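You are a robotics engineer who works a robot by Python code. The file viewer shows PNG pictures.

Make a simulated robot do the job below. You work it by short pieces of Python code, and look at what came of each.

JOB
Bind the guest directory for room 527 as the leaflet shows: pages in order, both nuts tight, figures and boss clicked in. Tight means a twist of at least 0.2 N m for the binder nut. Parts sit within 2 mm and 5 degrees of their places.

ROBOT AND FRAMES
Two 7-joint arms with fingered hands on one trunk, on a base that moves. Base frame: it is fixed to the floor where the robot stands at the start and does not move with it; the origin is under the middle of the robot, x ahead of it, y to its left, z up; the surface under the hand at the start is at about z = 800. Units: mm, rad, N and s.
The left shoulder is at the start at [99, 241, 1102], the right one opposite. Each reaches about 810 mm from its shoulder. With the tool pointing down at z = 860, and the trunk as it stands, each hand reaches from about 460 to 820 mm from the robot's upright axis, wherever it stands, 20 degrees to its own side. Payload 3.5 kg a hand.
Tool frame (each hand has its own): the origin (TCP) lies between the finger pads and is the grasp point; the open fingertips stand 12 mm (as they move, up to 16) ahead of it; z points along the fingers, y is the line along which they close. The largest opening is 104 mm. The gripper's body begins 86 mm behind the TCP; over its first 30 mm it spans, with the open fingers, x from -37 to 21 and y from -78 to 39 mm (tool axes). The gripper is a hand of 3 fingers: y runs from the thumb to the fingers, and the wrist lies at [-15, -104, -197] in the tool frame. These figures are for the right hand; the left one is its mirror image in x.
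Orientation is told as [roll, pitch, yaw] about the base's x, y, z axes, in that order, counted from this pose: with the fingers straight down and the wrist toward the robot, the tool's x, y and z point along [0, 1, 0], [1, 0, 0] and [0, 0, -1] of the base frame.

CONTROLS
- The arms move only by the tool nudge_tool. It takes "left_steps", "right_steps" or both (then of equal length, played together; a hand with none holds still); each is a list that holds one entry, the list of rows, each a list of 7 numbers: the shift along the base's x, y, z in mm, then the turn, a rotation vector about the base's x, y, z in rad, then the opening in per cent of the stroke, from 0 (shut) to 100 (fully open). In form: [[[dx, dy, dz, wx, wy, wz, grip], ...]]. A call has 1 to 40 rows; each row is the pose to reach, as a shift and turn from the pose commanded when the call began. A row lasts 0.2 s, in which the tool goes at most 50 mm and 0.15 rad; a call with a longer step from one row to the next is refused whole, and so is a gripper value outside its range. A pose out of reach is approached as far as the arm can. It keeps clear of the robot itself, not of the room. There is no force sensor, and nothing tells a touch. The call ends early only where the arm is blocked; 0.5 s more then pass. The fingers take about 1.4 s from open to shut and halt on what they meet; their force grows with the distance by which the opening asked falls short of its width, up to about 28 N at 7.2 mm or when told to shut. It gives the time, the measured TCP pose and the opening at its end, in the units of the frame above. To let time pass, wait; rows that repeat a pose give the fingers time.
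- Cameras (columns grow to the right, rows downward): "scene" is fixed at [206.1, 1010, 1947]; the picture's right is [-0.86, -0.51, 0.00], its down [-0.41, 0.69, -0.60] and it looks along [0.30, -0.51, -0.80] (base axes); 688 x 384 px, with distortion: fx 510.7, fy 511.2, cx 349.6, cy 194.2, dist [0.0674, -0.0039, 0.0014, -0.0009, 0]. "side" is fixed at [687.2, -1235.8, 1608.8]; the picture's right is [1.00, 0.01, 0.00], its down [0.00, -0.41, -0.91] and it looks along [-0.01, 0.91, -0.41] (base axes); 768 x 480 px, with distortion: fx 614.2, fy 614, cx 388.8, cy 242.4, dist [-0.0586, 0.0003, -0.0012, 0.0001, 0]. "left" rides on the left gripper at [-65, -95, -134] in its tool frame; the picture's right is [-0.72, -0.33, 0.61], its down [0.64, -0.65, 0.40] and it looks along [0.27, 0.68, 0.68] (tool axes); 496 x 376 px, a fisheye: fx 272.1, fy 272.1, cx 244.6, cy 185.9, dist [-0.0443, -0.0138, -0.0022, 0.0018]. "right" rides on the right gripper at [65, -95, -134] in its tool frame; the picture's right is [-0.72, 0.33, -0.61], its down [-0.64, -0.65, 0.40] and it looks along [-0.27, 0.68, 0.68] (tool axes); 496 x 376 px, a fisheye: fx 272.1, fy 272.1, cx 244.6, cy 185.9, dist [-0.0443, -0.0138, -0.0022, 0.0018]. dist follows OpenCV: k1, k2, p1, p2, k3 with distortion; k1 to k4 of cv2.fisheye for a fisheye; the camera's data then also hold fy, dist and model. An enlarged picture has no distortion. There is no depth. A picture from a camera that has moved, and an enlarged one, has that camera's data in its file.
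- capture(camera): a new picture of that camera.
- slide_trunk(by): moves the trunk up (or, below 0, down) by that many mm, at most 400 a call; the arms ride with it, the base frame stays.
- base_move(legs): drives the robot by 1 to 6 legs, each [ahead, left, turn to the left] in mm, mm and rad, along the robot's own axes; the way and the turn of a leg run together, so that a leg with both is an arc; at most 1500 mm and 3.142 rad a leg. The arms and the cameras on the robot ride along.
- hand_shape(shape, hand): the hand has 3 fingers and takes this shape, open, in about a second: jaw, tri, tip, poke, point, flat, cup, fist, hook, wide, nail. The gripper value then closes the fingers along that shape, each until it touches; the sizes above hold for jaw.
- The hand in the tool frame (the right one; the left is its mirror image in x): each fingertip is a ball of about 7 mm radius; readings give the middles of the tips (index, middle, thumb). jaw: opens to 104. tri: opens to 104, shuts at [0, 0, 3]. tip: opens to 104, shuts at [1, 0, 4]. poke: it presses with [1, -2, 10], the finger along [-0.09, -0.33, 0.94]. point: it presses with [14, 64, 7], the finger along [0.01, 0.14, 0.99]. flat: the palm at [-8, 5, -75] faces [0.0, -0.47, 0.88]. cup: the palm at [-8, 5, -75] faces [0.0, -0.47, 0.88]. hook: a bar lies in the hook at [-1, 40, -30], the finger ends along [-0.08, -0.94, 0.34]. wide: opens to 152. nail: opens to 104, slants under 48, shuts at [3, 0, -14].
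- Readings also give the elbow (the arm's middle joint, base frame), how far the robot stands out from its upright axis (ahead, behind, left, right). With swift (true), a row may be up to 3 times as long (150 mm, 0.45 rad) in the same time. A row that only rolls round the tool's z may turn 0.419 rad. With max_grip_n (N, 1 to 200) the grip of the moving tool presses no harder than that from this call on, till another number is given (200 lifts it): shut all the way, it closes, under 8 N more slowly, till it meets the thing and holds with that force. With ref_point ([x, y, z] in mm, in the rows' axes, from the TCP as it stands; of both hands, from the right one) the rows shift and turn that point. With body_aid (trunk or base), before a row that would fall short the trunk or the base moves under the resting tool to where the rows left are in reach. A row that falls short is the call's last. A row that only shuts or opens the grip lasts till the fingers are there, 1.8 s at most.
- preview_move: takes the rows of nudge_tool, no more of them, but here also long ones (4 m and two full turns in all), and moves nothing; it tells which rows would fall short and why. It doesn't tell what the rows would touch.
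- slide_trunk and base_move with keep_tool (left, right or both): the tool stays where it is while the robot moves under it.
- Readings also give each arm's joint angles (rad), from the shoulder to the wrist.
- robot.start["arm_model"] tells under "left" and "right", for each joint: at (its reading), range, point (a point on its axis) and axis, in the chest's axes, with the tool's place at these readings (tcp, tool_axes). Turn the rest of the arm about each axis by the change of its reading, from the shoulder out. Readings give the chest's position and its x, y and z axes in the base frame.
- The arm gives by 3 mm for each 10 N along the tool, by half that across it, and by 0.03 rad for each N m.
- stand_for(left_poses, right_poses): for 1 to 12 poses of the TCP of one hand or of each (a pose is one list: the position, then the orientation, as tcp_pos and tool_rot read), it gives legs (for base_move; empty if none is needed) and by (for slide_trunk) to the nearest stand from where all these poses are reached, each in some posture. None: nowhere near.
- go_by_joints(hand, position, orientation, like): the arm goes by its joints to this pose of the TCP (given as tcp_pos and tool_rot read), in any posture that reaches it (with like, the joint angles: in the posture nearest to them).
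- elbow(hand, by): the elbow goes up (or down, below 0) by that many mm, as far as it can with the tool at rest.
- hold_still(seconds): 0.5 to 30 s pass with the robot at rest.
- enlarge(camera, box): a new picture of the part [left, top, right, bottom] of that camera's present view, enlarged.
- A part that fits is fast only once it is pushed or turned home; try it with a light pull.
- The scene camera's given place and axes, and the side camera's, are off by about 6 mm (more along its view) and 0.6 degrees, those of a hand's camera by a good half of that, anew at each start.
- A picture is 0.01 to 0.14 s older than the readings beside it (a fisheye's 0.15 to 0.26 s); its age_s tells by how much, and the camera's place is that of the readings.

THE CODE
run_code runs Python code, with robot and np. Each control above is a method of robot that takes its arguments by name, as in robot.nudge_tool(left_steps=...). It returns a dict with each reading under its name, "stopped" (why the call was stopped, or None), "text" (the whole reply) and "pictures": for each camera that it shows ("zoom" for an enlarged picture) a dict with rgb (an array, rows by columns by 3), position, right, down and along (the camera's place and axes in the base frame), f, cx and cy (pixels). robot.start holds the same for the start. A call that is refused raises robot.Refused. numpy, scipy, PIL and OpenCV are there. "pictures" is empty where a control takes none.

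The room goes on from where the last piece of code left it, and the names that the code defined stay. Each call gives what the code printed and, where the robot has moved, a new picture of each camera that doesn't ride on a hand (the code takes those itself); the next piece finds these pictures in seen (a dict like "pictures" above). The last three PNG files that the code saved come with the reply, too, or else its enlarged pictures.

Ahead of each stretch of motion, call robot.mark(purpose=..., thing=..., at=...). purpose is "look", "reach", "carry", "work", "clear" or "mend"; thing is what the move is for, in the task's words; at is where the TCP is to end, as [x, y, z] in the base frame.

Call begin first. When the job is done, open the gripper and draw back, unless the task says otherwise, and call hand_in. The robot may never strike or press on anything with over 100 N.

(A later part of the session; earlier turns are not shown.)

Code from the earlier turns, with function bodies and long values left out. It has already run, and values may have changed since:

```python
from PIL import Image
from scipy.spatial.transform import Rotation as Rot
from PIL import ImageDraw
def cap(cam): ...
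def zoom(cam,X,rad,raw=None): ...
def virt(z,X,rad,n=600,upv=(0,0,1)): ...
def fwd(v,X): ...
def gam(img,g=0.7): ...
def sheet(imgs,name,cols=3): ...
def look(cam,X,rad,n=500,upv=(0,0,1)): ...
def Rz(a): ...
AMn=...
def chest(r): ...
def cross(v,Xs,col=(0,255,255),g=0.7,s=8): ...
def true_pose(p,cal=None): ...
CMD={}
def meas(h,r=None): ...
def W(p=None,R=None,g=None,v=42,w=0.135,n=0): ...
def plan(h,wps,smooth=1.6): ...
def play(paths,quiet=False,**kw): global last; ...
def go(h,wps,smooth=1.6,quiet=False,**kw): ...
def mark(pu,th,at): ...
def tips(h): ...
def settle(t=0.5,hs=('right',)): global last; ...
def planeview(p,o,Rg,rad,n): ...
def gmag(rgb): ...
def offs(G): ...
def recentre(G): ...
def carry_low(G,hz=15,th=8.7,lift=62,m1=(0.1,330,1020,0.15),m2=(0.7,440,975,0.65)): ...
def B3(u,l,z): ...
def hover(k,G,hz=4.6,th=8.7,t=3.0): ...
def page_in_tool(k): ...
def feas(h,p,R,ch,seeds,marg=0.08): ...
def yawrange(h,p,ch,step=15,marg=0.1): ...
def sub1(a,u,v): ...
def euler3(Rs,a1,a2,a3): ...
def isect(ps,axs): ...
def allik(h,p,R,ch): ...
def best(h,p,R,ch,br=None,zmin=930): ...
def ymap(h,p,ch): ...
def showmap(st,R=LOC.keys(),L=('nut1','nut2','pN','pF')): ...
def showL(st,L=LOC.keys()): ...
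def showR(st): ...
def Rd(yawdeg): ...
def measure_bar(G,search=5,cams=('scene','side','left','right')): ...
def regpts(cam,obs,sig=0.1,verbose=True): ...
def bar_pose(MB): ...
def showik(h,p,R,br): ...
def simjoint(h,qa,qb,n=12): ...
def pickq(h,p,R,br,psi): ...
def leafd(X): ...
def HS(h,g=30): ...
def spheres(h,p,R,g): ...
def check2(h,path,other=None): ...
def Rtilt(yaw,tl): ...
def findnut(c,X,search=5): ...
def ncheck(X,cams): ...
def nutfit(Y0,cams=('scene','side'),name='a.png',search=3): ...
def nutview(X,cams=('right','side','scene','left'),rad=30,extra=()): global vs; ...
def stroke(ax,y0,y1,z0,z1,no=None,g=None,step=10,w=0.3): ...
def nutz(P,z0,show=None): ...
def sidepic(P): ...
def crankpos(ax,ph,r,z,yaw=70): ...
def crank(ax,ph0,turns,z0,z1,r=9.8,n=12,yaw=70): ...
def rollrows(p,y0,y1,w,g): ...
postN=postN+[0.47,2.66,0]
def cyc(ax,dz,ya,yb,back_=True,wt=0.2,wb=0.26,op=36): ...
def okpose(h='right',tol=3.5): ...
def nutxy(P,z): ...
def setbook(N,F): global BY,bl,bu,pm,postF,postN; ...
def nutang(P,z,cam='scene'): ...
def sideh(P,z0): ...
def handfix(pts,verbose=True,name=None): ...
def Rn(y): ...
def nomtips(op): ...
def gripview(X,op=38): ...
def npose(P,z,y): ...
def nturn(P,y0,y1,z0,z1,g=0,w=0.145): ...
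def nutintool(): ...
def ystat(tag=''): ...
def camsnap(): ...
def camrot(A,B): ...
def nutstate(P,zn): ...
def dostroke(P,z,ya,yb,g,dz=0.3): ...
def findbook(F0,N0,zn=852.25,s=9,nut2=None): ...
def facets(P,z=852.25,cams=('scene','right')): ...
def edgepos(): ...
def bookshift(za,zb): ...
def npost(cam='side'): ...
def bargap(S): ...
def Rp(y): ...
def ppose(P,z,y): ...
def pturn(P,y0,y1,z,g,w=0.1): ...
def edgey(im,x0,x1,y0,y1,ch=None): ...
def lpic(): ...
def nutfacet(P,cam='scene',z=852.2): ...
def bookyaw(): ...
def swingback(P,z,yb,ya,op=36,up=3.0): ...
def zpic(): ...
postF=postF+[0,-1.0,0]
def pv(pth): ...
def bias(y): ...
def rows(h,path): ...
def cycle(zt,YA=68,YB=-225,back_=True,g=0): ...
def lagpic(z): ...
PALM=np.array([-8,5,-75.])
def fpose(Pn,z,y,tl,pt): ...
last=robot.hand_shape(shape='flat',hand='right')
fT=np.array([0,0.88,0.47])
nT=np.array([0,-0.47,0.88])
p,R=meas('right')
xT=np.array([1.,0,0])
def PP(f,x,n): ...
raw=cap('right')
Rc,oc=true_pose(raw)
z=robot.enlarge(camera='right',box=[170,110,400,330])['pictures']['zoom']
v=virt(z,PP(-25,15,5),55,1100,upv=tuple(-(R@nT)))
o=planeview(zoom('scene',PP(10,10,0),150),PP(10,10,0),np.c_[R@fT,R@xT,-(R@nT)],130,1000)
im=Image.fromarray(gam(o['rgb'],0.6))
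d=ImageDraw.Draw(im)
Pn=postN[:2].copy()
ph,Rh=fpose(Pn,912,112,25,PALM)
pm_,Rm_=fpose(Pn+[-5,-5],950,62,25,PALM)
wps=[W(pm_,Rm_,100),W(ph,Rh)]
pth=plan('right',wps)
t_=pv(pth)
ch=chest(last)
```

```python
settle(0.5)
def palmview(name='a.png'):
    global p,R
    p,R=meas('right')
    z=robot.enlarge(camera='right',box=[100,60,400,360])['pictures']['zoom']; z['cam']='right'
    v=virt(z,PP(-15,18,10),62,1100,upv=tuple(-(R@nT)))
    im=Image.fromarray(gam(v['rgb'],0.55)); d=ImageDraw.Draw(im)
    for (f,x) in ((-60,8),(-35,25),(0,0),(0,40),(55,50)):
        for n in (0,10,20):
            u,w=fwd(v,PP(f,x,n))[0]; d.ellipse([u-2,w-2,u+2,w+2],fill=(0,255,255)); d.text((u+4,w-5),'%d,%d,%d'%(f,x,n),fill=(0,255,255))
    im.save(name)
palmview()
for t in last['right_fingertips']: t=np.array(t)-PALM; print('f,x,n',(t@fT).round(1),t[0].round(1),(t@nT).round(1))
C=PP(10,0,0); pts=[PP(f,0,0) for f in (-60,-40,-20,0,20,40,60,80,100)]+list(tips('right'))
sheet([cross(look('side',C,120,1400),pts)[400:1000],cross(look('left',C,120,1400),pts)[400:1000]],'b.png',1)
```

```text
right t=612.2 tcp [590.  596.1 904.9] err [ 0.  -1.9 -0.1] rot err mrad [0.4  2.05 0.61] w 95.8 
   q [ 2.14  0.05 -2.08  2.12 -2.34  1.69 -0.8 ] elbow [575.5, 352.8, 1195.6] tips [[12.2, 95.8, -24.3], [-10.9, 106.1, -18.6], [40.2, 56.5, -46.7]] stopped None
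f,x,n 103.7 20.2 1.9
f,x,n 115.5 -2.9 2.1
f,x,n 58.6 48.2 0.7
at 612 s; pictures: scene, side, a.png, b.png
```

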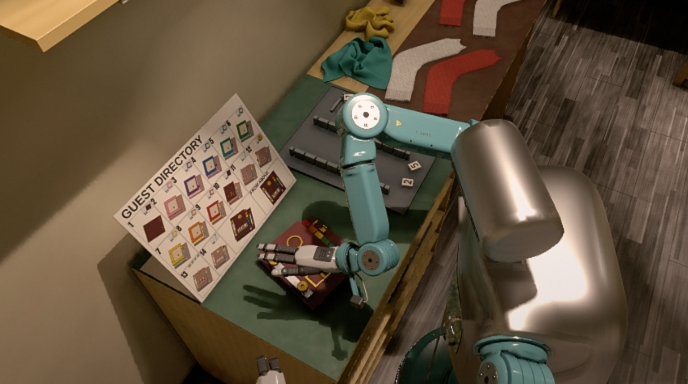

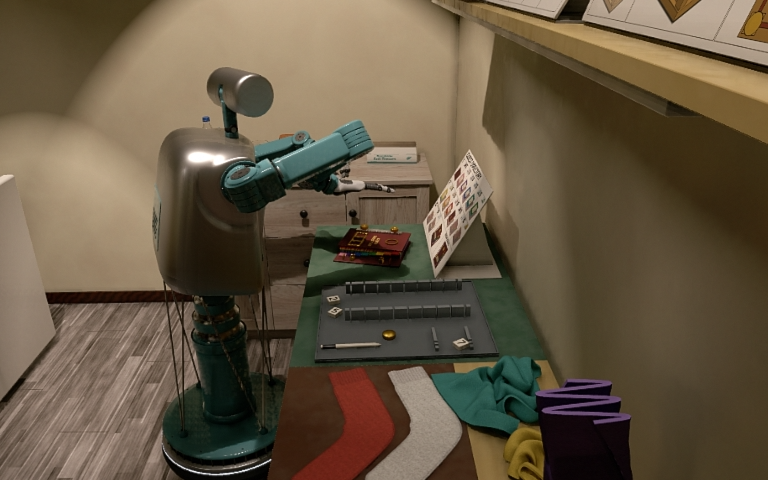

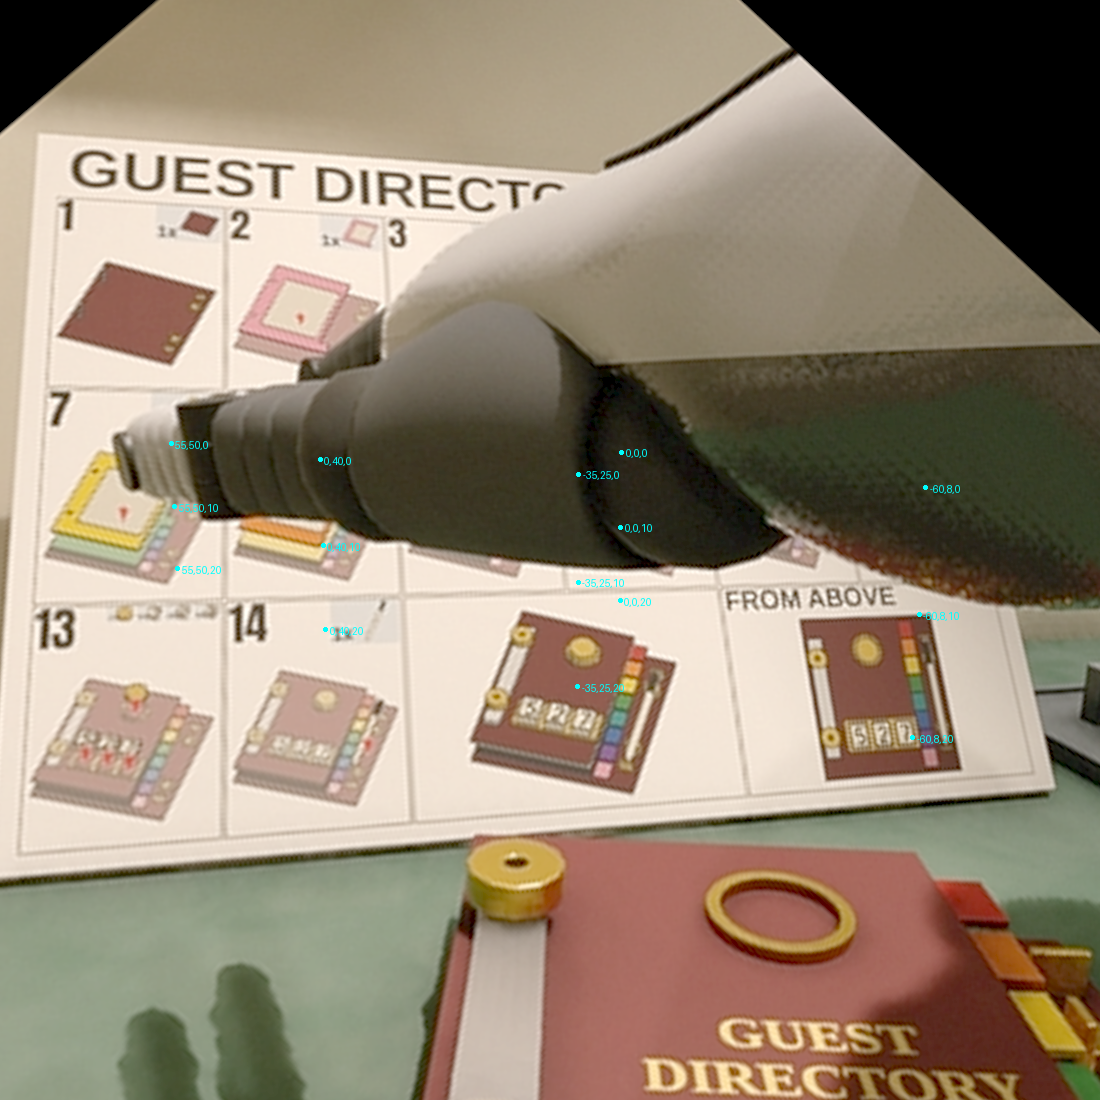

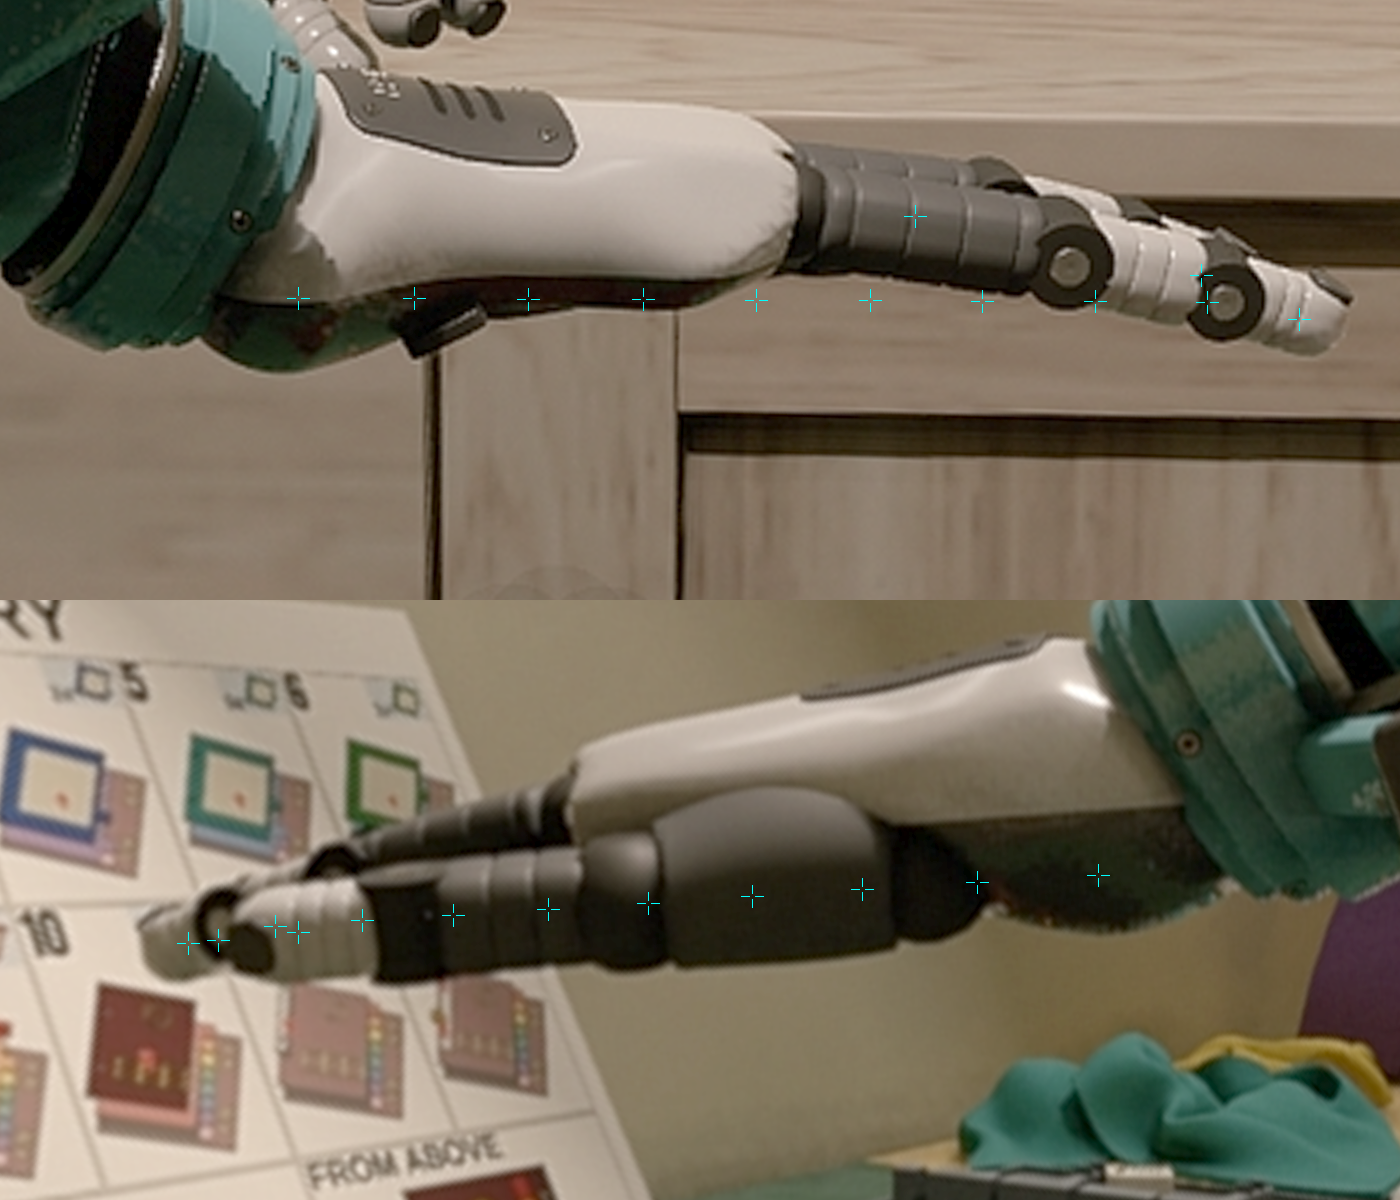

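```python
ch=chest(last); PALML=PALM*[-1,1,1]
print(AMn['left']['rng'].T, last['left_joint angles'])
q0=np.array(last['left_joint angles'])
for Pq in (postN[:2],postF[:2]):
  print('nut',Pq)
  for y_ in (-30,-50,-70,-90,-110,-130):
    r=allik('left',*fpose(Pq,850,y_,29,PALML),ch)
    if r is None: print(' yaw',y_,'none'); continue
    q,mg,el,ps=r
    print(' yaw',y_)
    for psi in (-18,0,18,36):
        s=''
        for br in (1,-1):
            ok=(np.sign(q[:,5])==br)&(np.abs(ps-psi)<2)&(np.minimum(q[:,:3]-AMn['left']['rng'][:3,0],AMn['left']['rng'][:3,1]-q[:,:3]).min(1)>0)
            i=np.where(ok)[0]
            if len(i): i=i[np.argmin(np.abs(q[i,:3]-q0[:3]).sum(1))]; s+='  %s mg %.2f elz %d'%(q[i].round(2),mg[i],el[i,2])
        print('    ',psi,s)
```

```text
[[-1.15 -0.4  -2.57  0.03 -2.86 -2.01 -3.  ]
 [ 2.97  2.57  2.57  2.51  2.86  2.01  3.  ]] [0.581, 1.065, -0.269, 1.904, 2.135, -0.846, -0.962]
nut [586.7 597.2]
 yaw -30
     -18   [ 1.12  0.55 -1.44  1.85 -2.87  0.47 -2.37] mg -0.00 elz 938  [ 1.12  0.55 -1.44  1.85  0.28 -0.47  0.77] mg 0.67 elz 938
     0   [ 1.4   0.54 -1.79  1.85  3.06  0.44 -1.78] mg -0.20 elz 995  [ 1.4   0.54 -1.79  1.85 -0.08 -0.44  1.36] mg 0.67 elz 995
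     18   [ 1.66  0.45 -2.11  1.85  2.75  0.51 -1.23] mg 0.12 elz 1052  [ 1.66  0.45 -2.11  1.85 -0.39 -0.51  1.91] mg 0.46 elz 1052
     36   [ 1.86  0.3  -2.39  1.85  2.56  0.63 -0.8 ] mg 0.18 elz 1103  [ 1.86  0.3  -2.39  1.85 -0.58 -0.63  2.34] mg 0.18 elz 1103
 yaw -50
     -18   [ 1.14  0.54 -1.36  1.67 -1.62  0.39  2.57] mg 0.43 elz 942  [ 1.14  0.54 -1.36  1.67  1.53 -0.39 -0.57] mg 0.84 elz 942
     0   [ 1.4   0.54 -1.72  1.67 -1.32  0.15  2.48] mg 0.52 elz 996  [ 1.4   0.54 -1.72  1.67  1.82 -0.15 -0.66] mg 0.84 elz 996
     18   [ 1.65  0.47 -2.06  1.67  1.21  0.11  0.14] mg 0.51 elz 1050  [ 1.65  0.47 -2.06  1.67 -1.93 -0.11 -3.  ] mg 0.00 elz 1050
     36   [ 1.84  0.34 -2.36  1.67  1.59  0.35 -0.04] mg 0.21 elz 1098  [ 1.84  0.34 -2.36  1.67 -1.55 -0.35  3.1 ] mg -0.10 elz 1098
 yaw -70
     -18   [ 1.2   0.45 -1.34  1.42 -1.01  0.75  1.86] mg 0.85 elz 951  [ 1.2   0.45 -1.34  1.42  2.13 -0.75 -1.28] mg 0.73 elz 951
     0   [ 1.42  0.46 -1.68  1.42 -0.59  0.6   1.63] mg 0.86 elz 997  [ 1.42  0.46 -1.68  1.42  2.55 -0.6  -1.52] mg 0.31 elz 997
     18   [ 1.63  0.4  -2.01  1.42 -0.03  0.53  1.25] mg 0.55 elz 1044  [ 1.63  0.4  -2.01  1.42  3.11 -0.53 -1.89] mg -0.25 elz 1044
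     36   [ 1.8   0.29 -2.32  1.42  0.53  0.58  0.86] mg 0.25 elz 1086  [ 1.8   0.29 -2.32  1.42 -2.61 -0.58 -2.28] mg 0.25 elz 1086
 yaw -90
     -18   [ 1.28  0.28 -1.35  1.08 -0.85  1.18  1.55] mg 0.68 elz 963  [ 1.28  0.28 -1.35  1.08  2.29 -1.18 -1.59] mg 0.57 elz 963
     0   [ 1.44  0.29 -1.67  1.08 -0.53  1.08  1.41] mg 0.69 elz 998  [ 1.44  0.29 -1.67  1.08  2.62 -1.08 -1.73] mg 0.25 elz 998
     18   [ 1.59  0.25 -1.98  1.08 -0.17  1.02  1.23] mg 0.58 elz 1034  [ 1.59  0.25 -1.98  1.08  2.97 -1.02 -1.91] mg -0.11 elz 1034
     36   [ 1.73  0.17 -2.28  1.08  0.2   1.02  1.03] mg 0.28 elz 1066  [ 1.73  0.17 -2.28  1.08 -2.94 -1.02 -2.11] mg -0.08 elz 1066
 yaw -110
     -18   [ 1.37 -0.01 -1.37  0.55 -0.86  1.66  1.25] mg 0.35 elz 984  [ 1.37 -0.01 -1.37  0.55  2.28 -1.66 -1.89] mg 0.35 elz 984
     0   [ 1.45 -0.   -1.67  0.55 -0.56  1.6   1.18] mg 0.40 elz 999  [ 1.45 -0.   -1.67  0.55  2.58 -1.6  -1.96] mg 0.28 elz 999
     18   [ 1.53 -0.02 -1.97  0.55 -0.26  1.57  1.1 ] mg 0.38 elz 1014  [ 1.53 -0.02 -1.97  0.55  2.88 -1.57 -2.04] mg -0.02 elz 1014
     36   [ 1.6  -0.07 -2.27  0.55  0.04  1.56  1.01] mg 0.29 elz 1027  [ 1.6  -0.07 -2.27  0.55 -3.1  -1.56 -2.13] mg -0.24 elz 1027
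 yaw -130 none
nut [684.45 575.2 ]
 yaw -30
     -18   [ 1.25  0.26 -1.45  1.39 -2.57  0.34 -2.61] mg 0.30 elz 951  [ 1.25  0.26 -1.45  1.39  0.58 -0.34  0.53] mg 0.66 elz 951
     0   [ 1.45  0.26 -1.75  1.39 -2.98  0.26 -1.94] mg -0.11 elz 997  [ 1.45  0.26 -1.75  1.39  0.17 -0.26  1.2 ] mg 0.66 elz 997
     18   [ 1.63  0.19 -2.04  1.39  2.77  0.28 -1.14] mg 0.09 elz 1043  [ 1.63  0.19 -2.04  1.39 -0.37 -0.28  2.  ] mg 0.52 elz 1043
     36   [ 1.79  0.08 -2.31  1.39  2.48  0.39 -0.58] mg 0.25 elz 1085  [ 1.79  0.08 -2.31  1.39 -0.66 -0.39  2.56] mg 0.25 elz 1085
 yaw -50
     -18   [ 1.28  0.22 -1.4   1.15 -1.15  0.44  2.14] mg 0.62 elz 960  [ 1.28  0.22 -1.4   1.15  1.99 -0.44 -1.  ] mg 0.62 elz 960
     0   [ 1.45  0.22 -1.71  1.15 -0.6   0.31  1.83] mg 0.62 elz 998  [ 1.45  0.22 -1.71  1.15  2.54 -0.31 -1.31] mg 0.32 elz 998
     18   [ 1.61  0.17 -2.01  1.15  0.25  0.27  1.21] mg 0.56 elz 1036  [ 1.61  0.17 -2.01  1.15 -2.89 -0.27 -1.94] mg -0.03 elz 1036
     36   [ 1.75  0.08 -2.29  1.15  0.95  0.38  0.75] mg 0.27 elz 1071  [ 1.75  0.08 -2.29  1.15 -2.19 -0.38 -2.4 ] mg 0.27 elz 1071
 yaw -70
     -18   [ 1.35  0.04 -1.38  0.71 -0.78  0.94  1.59] mg 0.44 elz 978  [ 1.35  0.04 -1.38  0.71  2.37 -0.94 -1.55] mg 0.44 elz 978
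     0   [ 1.45  0.04 -1.68  0.71 -0.41  0.88  1.47] mg 0.44 elz 999  [ 1.45  0.04 -1.68  0.71  2.73 -0.88 -1.67] mg 0.13 elz 999
     18   [ 1.55  0.02 -1.98  0.71 -0.02  0.86  1.33] mg 0.42 elz 1020  [ 1.55  0.02 -1.98  0.71  3.12 -0.86 -1.82] mg -0.26 elz 1020
     36   [ 1.64 -0.04 -2.28  0.71  0.37  0.88  1.18] mg 0.29 elz 1039  [ 1.64 -0.04 -2.28  0.71 -2.78 -0.88 -1.96] mg 0.09 elz 1039
 yaw -90 none
 yaw -110 none
 yaw -130 none
at 612 s; pictures: none, as the robot has not moved
```

```python
HSjaw=HS
def HSflat():
    L=[(104,20,2,8),(115,-3,2,8),(60,48,1,9),(20,38,0,10),(-25,22,-3,13),(70,15,-6,9),(75,-5,-6,9),(30,12,-12,11),(30,-8,-12,11),(0,0,-16,16),(-35,0,-18,20),(-62,0,-14,24)]
    s=[list(PALM+f*fT+n*nT+x*xT)+[r] for f,x,n,r in L]+[[-15,-65,-145,40],[-15,-104,-197,52],[70,-102,-142,22],[35,-85,-148,12]]
    return np.array(s,float)
def HS(h,g=30): return HSflat() if (h=='right' and last['right_shape']=='flat') else HSjaw(h,g)
YS=115
ph,Rh=fpose(Pn,880,YS,26,PALM)
wps=[W([610,540,885],Rtilt(-35,6),100),W([615,500,868],Rtilt(-110,-2)),W([600,550,862],Rtilt(-185,8)),W(fpose(Pn,905,YS+12,22,PALM)[0],Rtilt(YS+12,22)),W(ph,Rh,v=12)]
pth=plan('right',wps); print(len(pth),pv(pth)); check2('right',pth,other=[(*CMD['left'],14)])
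```

```text
37 every row is in reach
leaflet   165  159  152  146  143  140  138  138  141  147  153  160  163  166  171  166  155  146  138  131  126  123  121  122  125  126  121  117  114  113  114  118  124  130  133  135  135
zmin      955  949  942  934  927  920  912  907  903  900  897  893  890  887  884  880  877  876  877  878  880  881  883  884  885  886  887  887  887  886  886  885  884  882  876  869  866
other     148  136  123  112  105  103  105  112  120  131  136  137  141  148  157  169  181  190  196  203  211  218  222  227  232  228  219  206  189  171  154  138  124  114  112  114  115
ikerr       0    0    0    0    0    0    0    0    0    0    0    0    0    0    0    0    0    0    0    0    0    0    0    0    0    0    0    0    0    0    0    0    0    0    0    0    0
marg       32   30   28   27   26   26   26   25   24   22   21   21   20   20   20   20   21   21   20   18   18   18   20   22   26   31   37   45   55   66   79   82   83   83   83   83   84
q end [ 1.52  0.59 -1.73  1.6  -0.68  0.51  1.82] elbow [ 609.  201. 1029.]
at 612 s; pictures: scene, side
```

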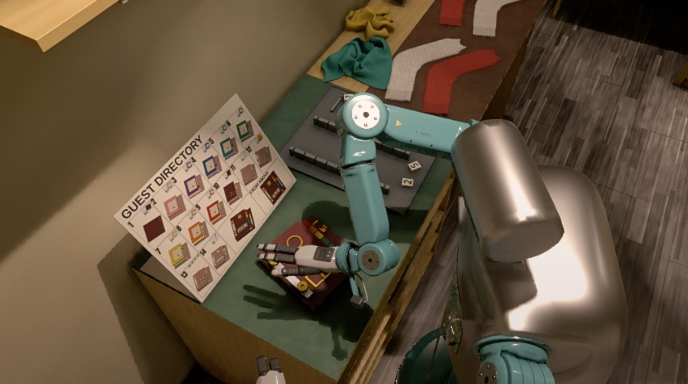

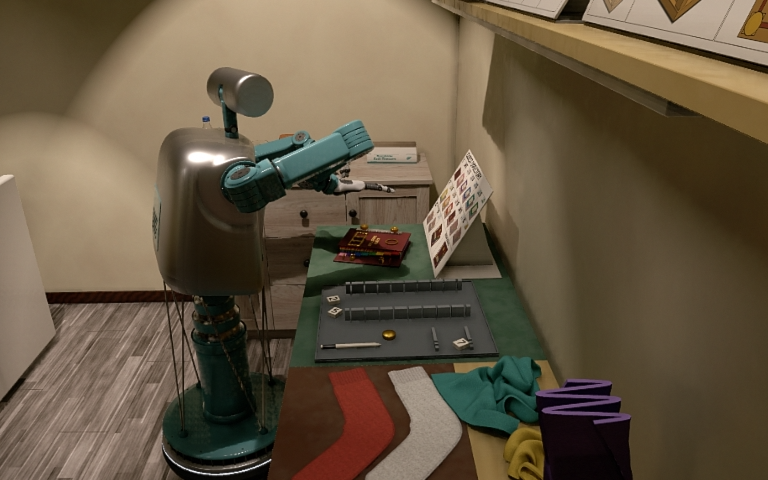

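```python
print('near',facets(postN,852.35,('scene',))[0],nutz(postN,852.35).round(2)); print('far z',nutz(postF,852.25).round(2))
SN0=sidepic(postN); SF0=sidepic(postF)
mark('reach','binder nut',fpose(Pn,850,YS,26,PALM)[0])
go('right',wps); settle(0.5,())
def palmview(name='a.png',X=None):
    global p,R
    p,R=meas('right')
    X=np.r_[Pn,848] if X is None else X
    ims=[gam(look('right',X,45,700,)['rgb'],0.6),gam(look('left',X,60,700)['rgb'],0.7),gam(look('side',X,60,700)['rgb'],0.7),gam(look('scene',X,110,700)['rgb'],0.7)]
    sheet(ims,name,2)
palmview(); print('palm at',PP(0,0,0))
```

```text
facets [20.5] at [586.58 597.2 ]
near [20.5] [586.62 597.2  852.35]
far z [684.3  575.2  852.05]
right t=620.2 tcp [567.  617.6 810.7] err [-0.45 -1.94  0.3 ] rot err mrad [ 1.86 -1.11  1.99] w 95.8 
   q [ 1.64  0.58 -1.89  1.62 -0.44  0.45  1.64] elbow [617.8, 205.5, 1051.4] tips [[11.8, 94.8, -24.7], [-10.9, 106.1, -18.6], [41.1, 55.7, -47.6]] stopped None
palm at [586.25 594.43 879.69]
at 621 s; pictures: scene, side, a.png
```

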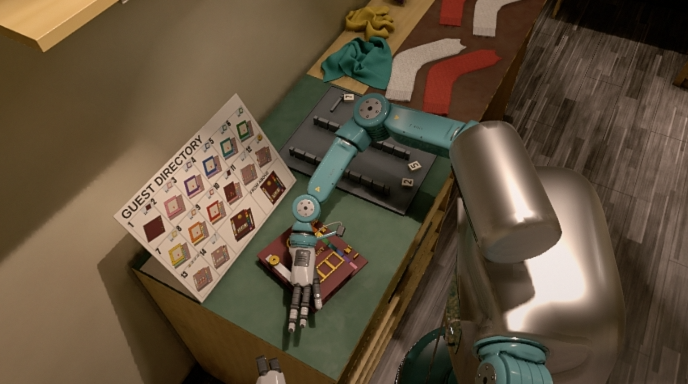

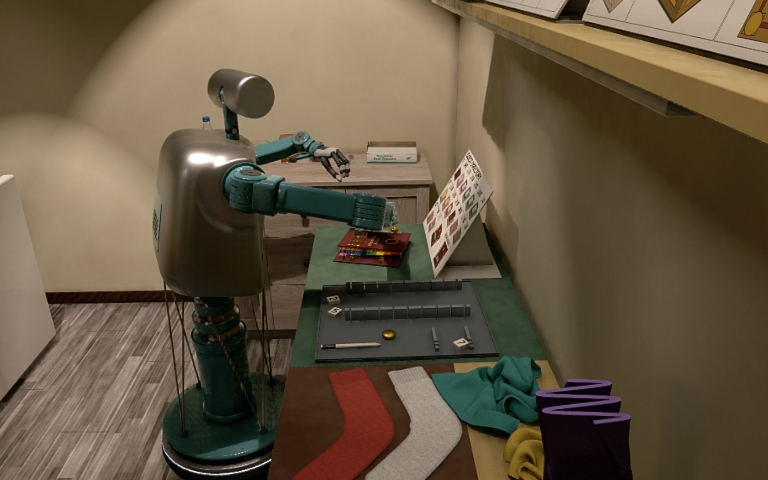

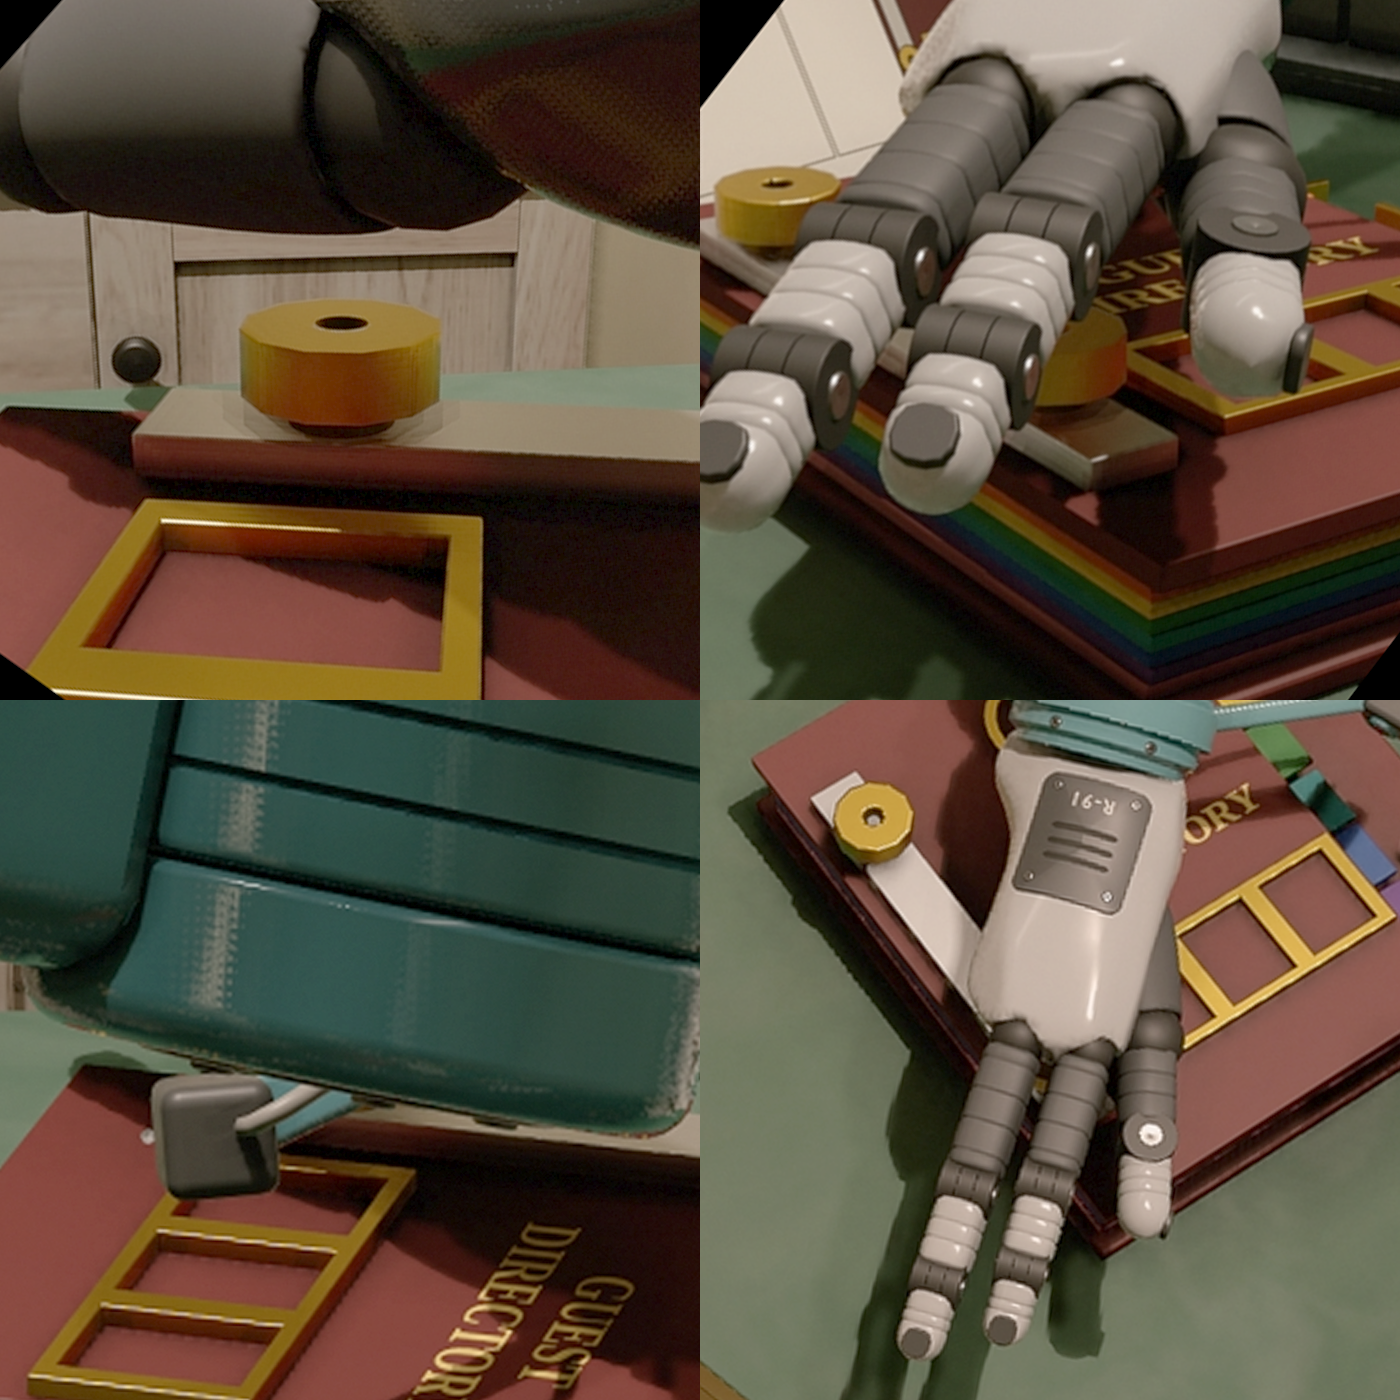

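```python
PT=PALM-3*fT   # patch of the palm that goes on the nut
def pstat(tag=''):
    global p,R
    p,R=meas('right'); pc,Rc=CMD['right']; a=p+R@PT; b=pc+Rc@PT; e=1000*Rot.from_matrix(R@Rc.T).as_rotvec()
    fw=(Rc@fT)*[1,1,0]; fw/=np.linalg.norm(fw); lf=np.cross([0,0,1],fw)
    print(tag,'t %.1f'%last['time'],'palm',a.round(1),'give f,l,z',np.round([(a-b)@fw,(a-b)@lf,(a-b)[2]],1),'roll,pitch,yaw err',np.round([e@fw,e@lf,e[2]],1),'q',np.round(last['right_joint angles'],2))
NV0=look('right',np.r_[Pn,848],20,700)
Pa=Pn+[0.3,1.5]
mark('work','binder nut',fpose(Pa,838,YS,27,PT)[0])
pth=[(*fpose(Pa,z_,YS,27,PT),100) for z_ in (876,868,860,855,851,848,846)]
play({'right':pth},quiet=True); pstat('light')
palmview()
```

```text
light t 622.4 palm [585.8 597.7 849.8] give f,l,z [-0.4  1.5  3.8] roll,pitch,yaw err [-5.4  2.2  2.2] q [ 1.54  0.55 -1.84  1.54 -0.44  0.46  1.56]
at 622 s; pictures: scene, side, a.png
```

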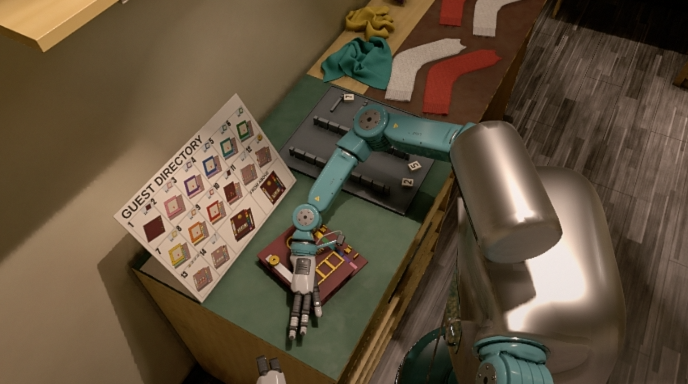

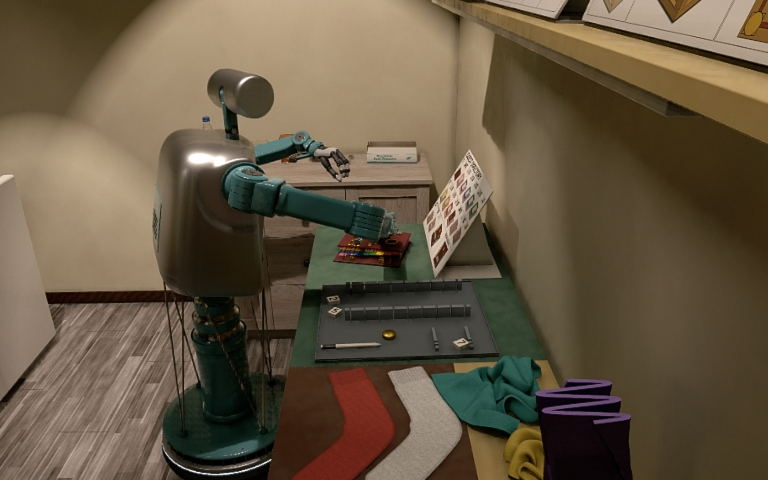

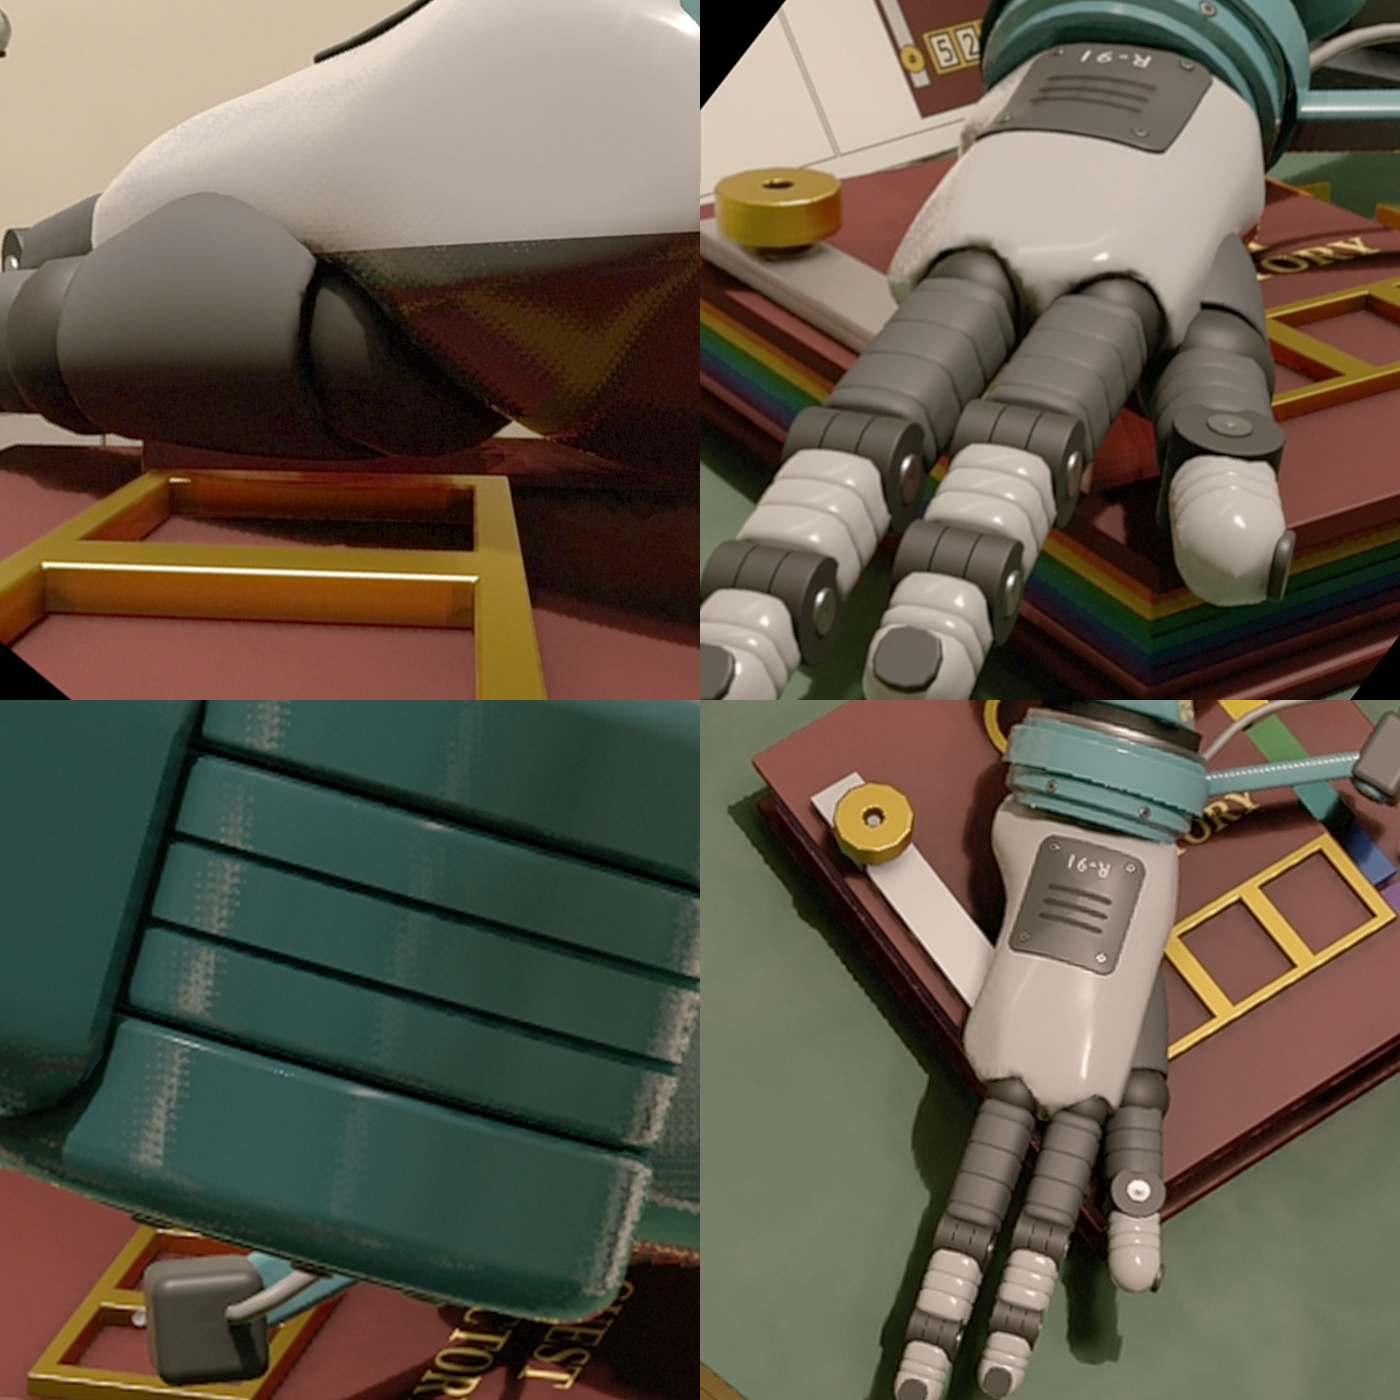

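```python
def Rpalm(y,tl,ro=0): return Rz(np.radians(y))@Rot.from_rotvec([np.radians(ro),0,0]).as_matrix()@Rtilt(0,tl)
def qpose(Pn_,z,y,tl=26.5,ro=1.5,pt=None): R_=Rpalm(y,tl,ro); return np.r_[Pn_[:2],z]-R_@(PT if pt is None else pt),R_
pth=[(*qpose(Pa,z_,YS,tl,ro),100) for z_,tl,ro in ((843,26.8,0.6),(840,26.6,1.2),(838,26.5,1.5))]
play({'right':pth},quiet=True); pstat('firm'); 
palmview()
```

```text
firm t 623.5 palm [586.3 596.9 849.3] give f,l,z [-1.4  1.4 11.3] roll,pitch,yaw err [-17.3  -4.5  -4.7] q [ 1.54  0.55 -1.85  1.53 -0.43  0.47  1.57]
at 624 s; pictures: scene, side, a.png
```

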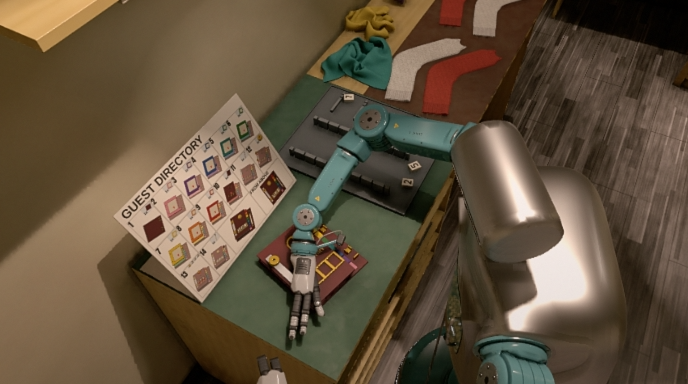

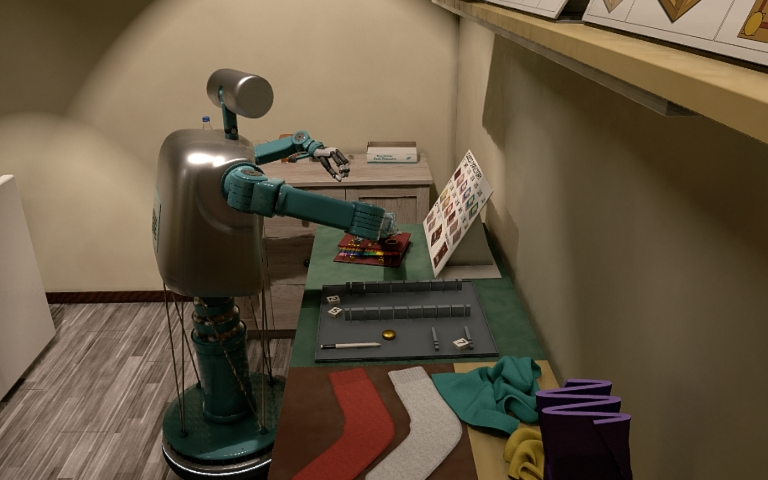

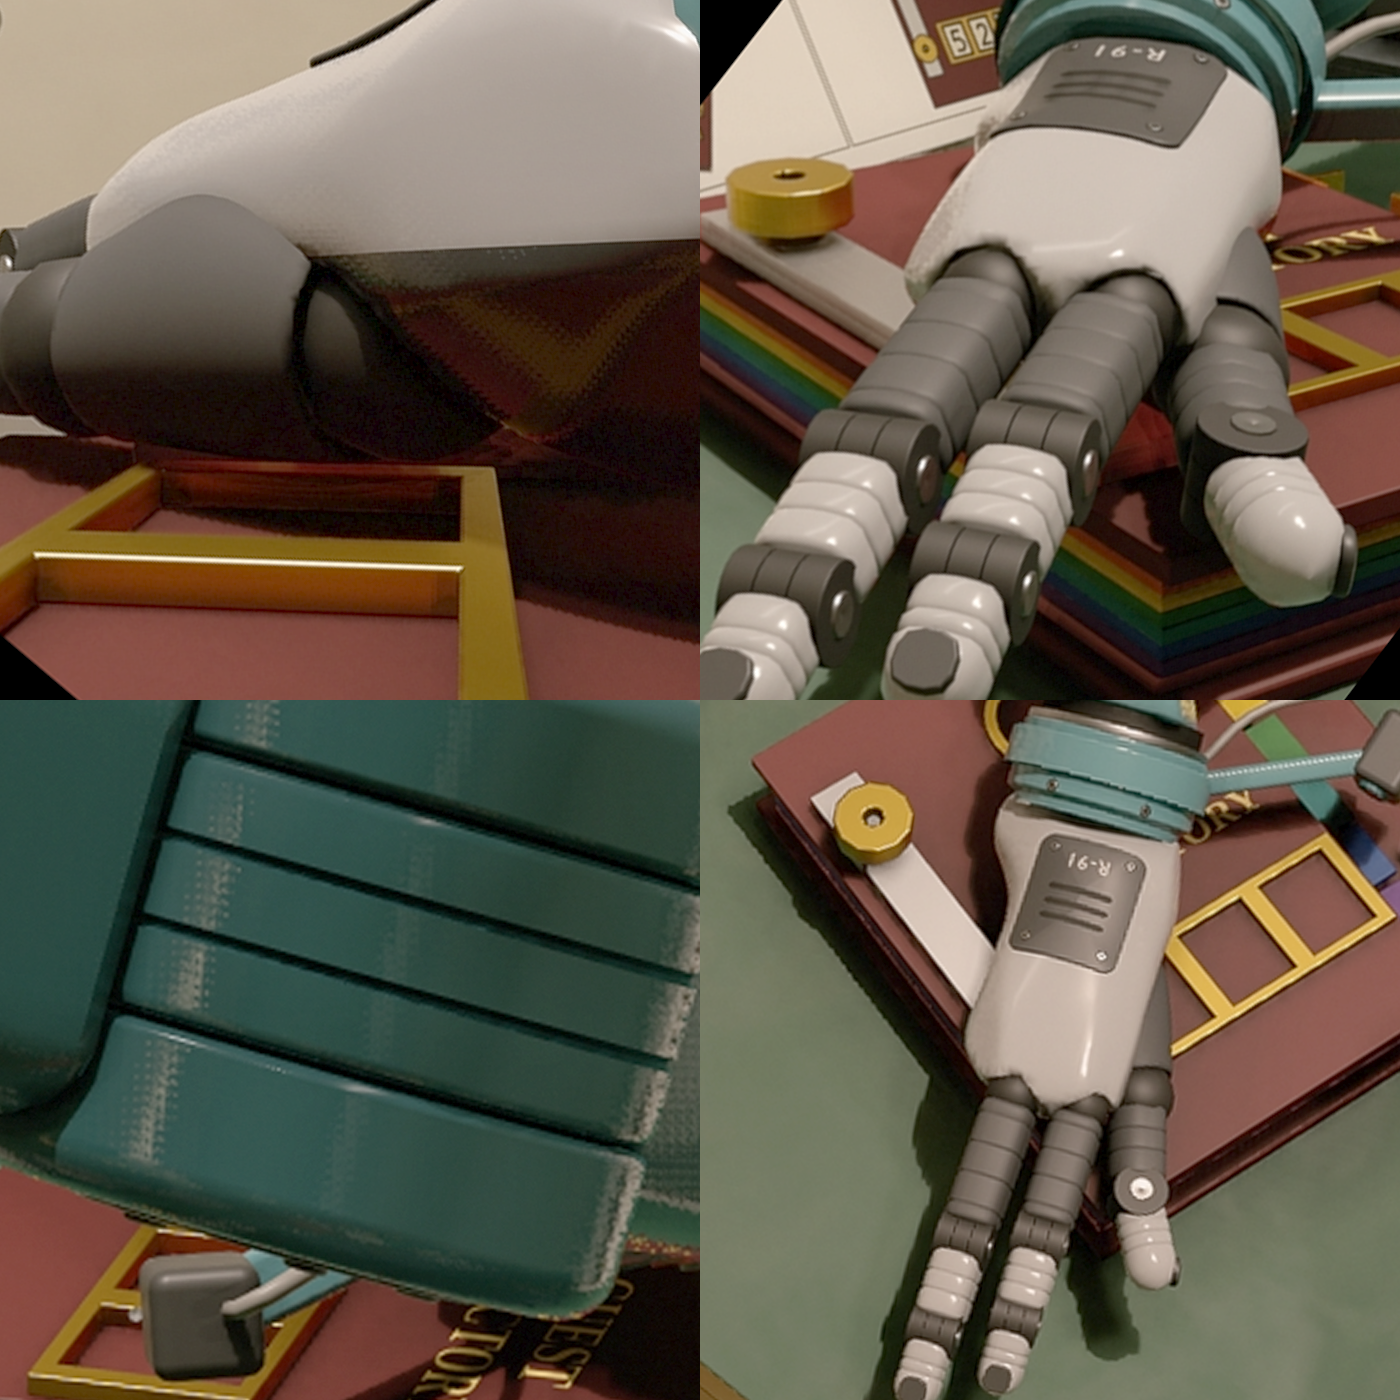

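```python
print(last['right_fingertips'],last['right_grip_width'])
p,R=meas('right')
a=gam(look('right',PP(-30,20,10),22,900)['rgb'],0.4); b=gam(look('right',PP(-62,5,10),22,900)['rgb'],0.4); c=gam(look('right',PP(5,35,10),30,900)['rgb'],0.4); d=gam(look('left',PP(0,10,10),35,900)['rgb'],0.45)
sheet([a,b,c,d],'a.png',2)
```

```text
[[11.8, 94.8, -24.7], [-10.9, 106.1, -18.6], [44.5, 54.9, -47.4]] 95.8
at 624 s; pictures: a.png
```

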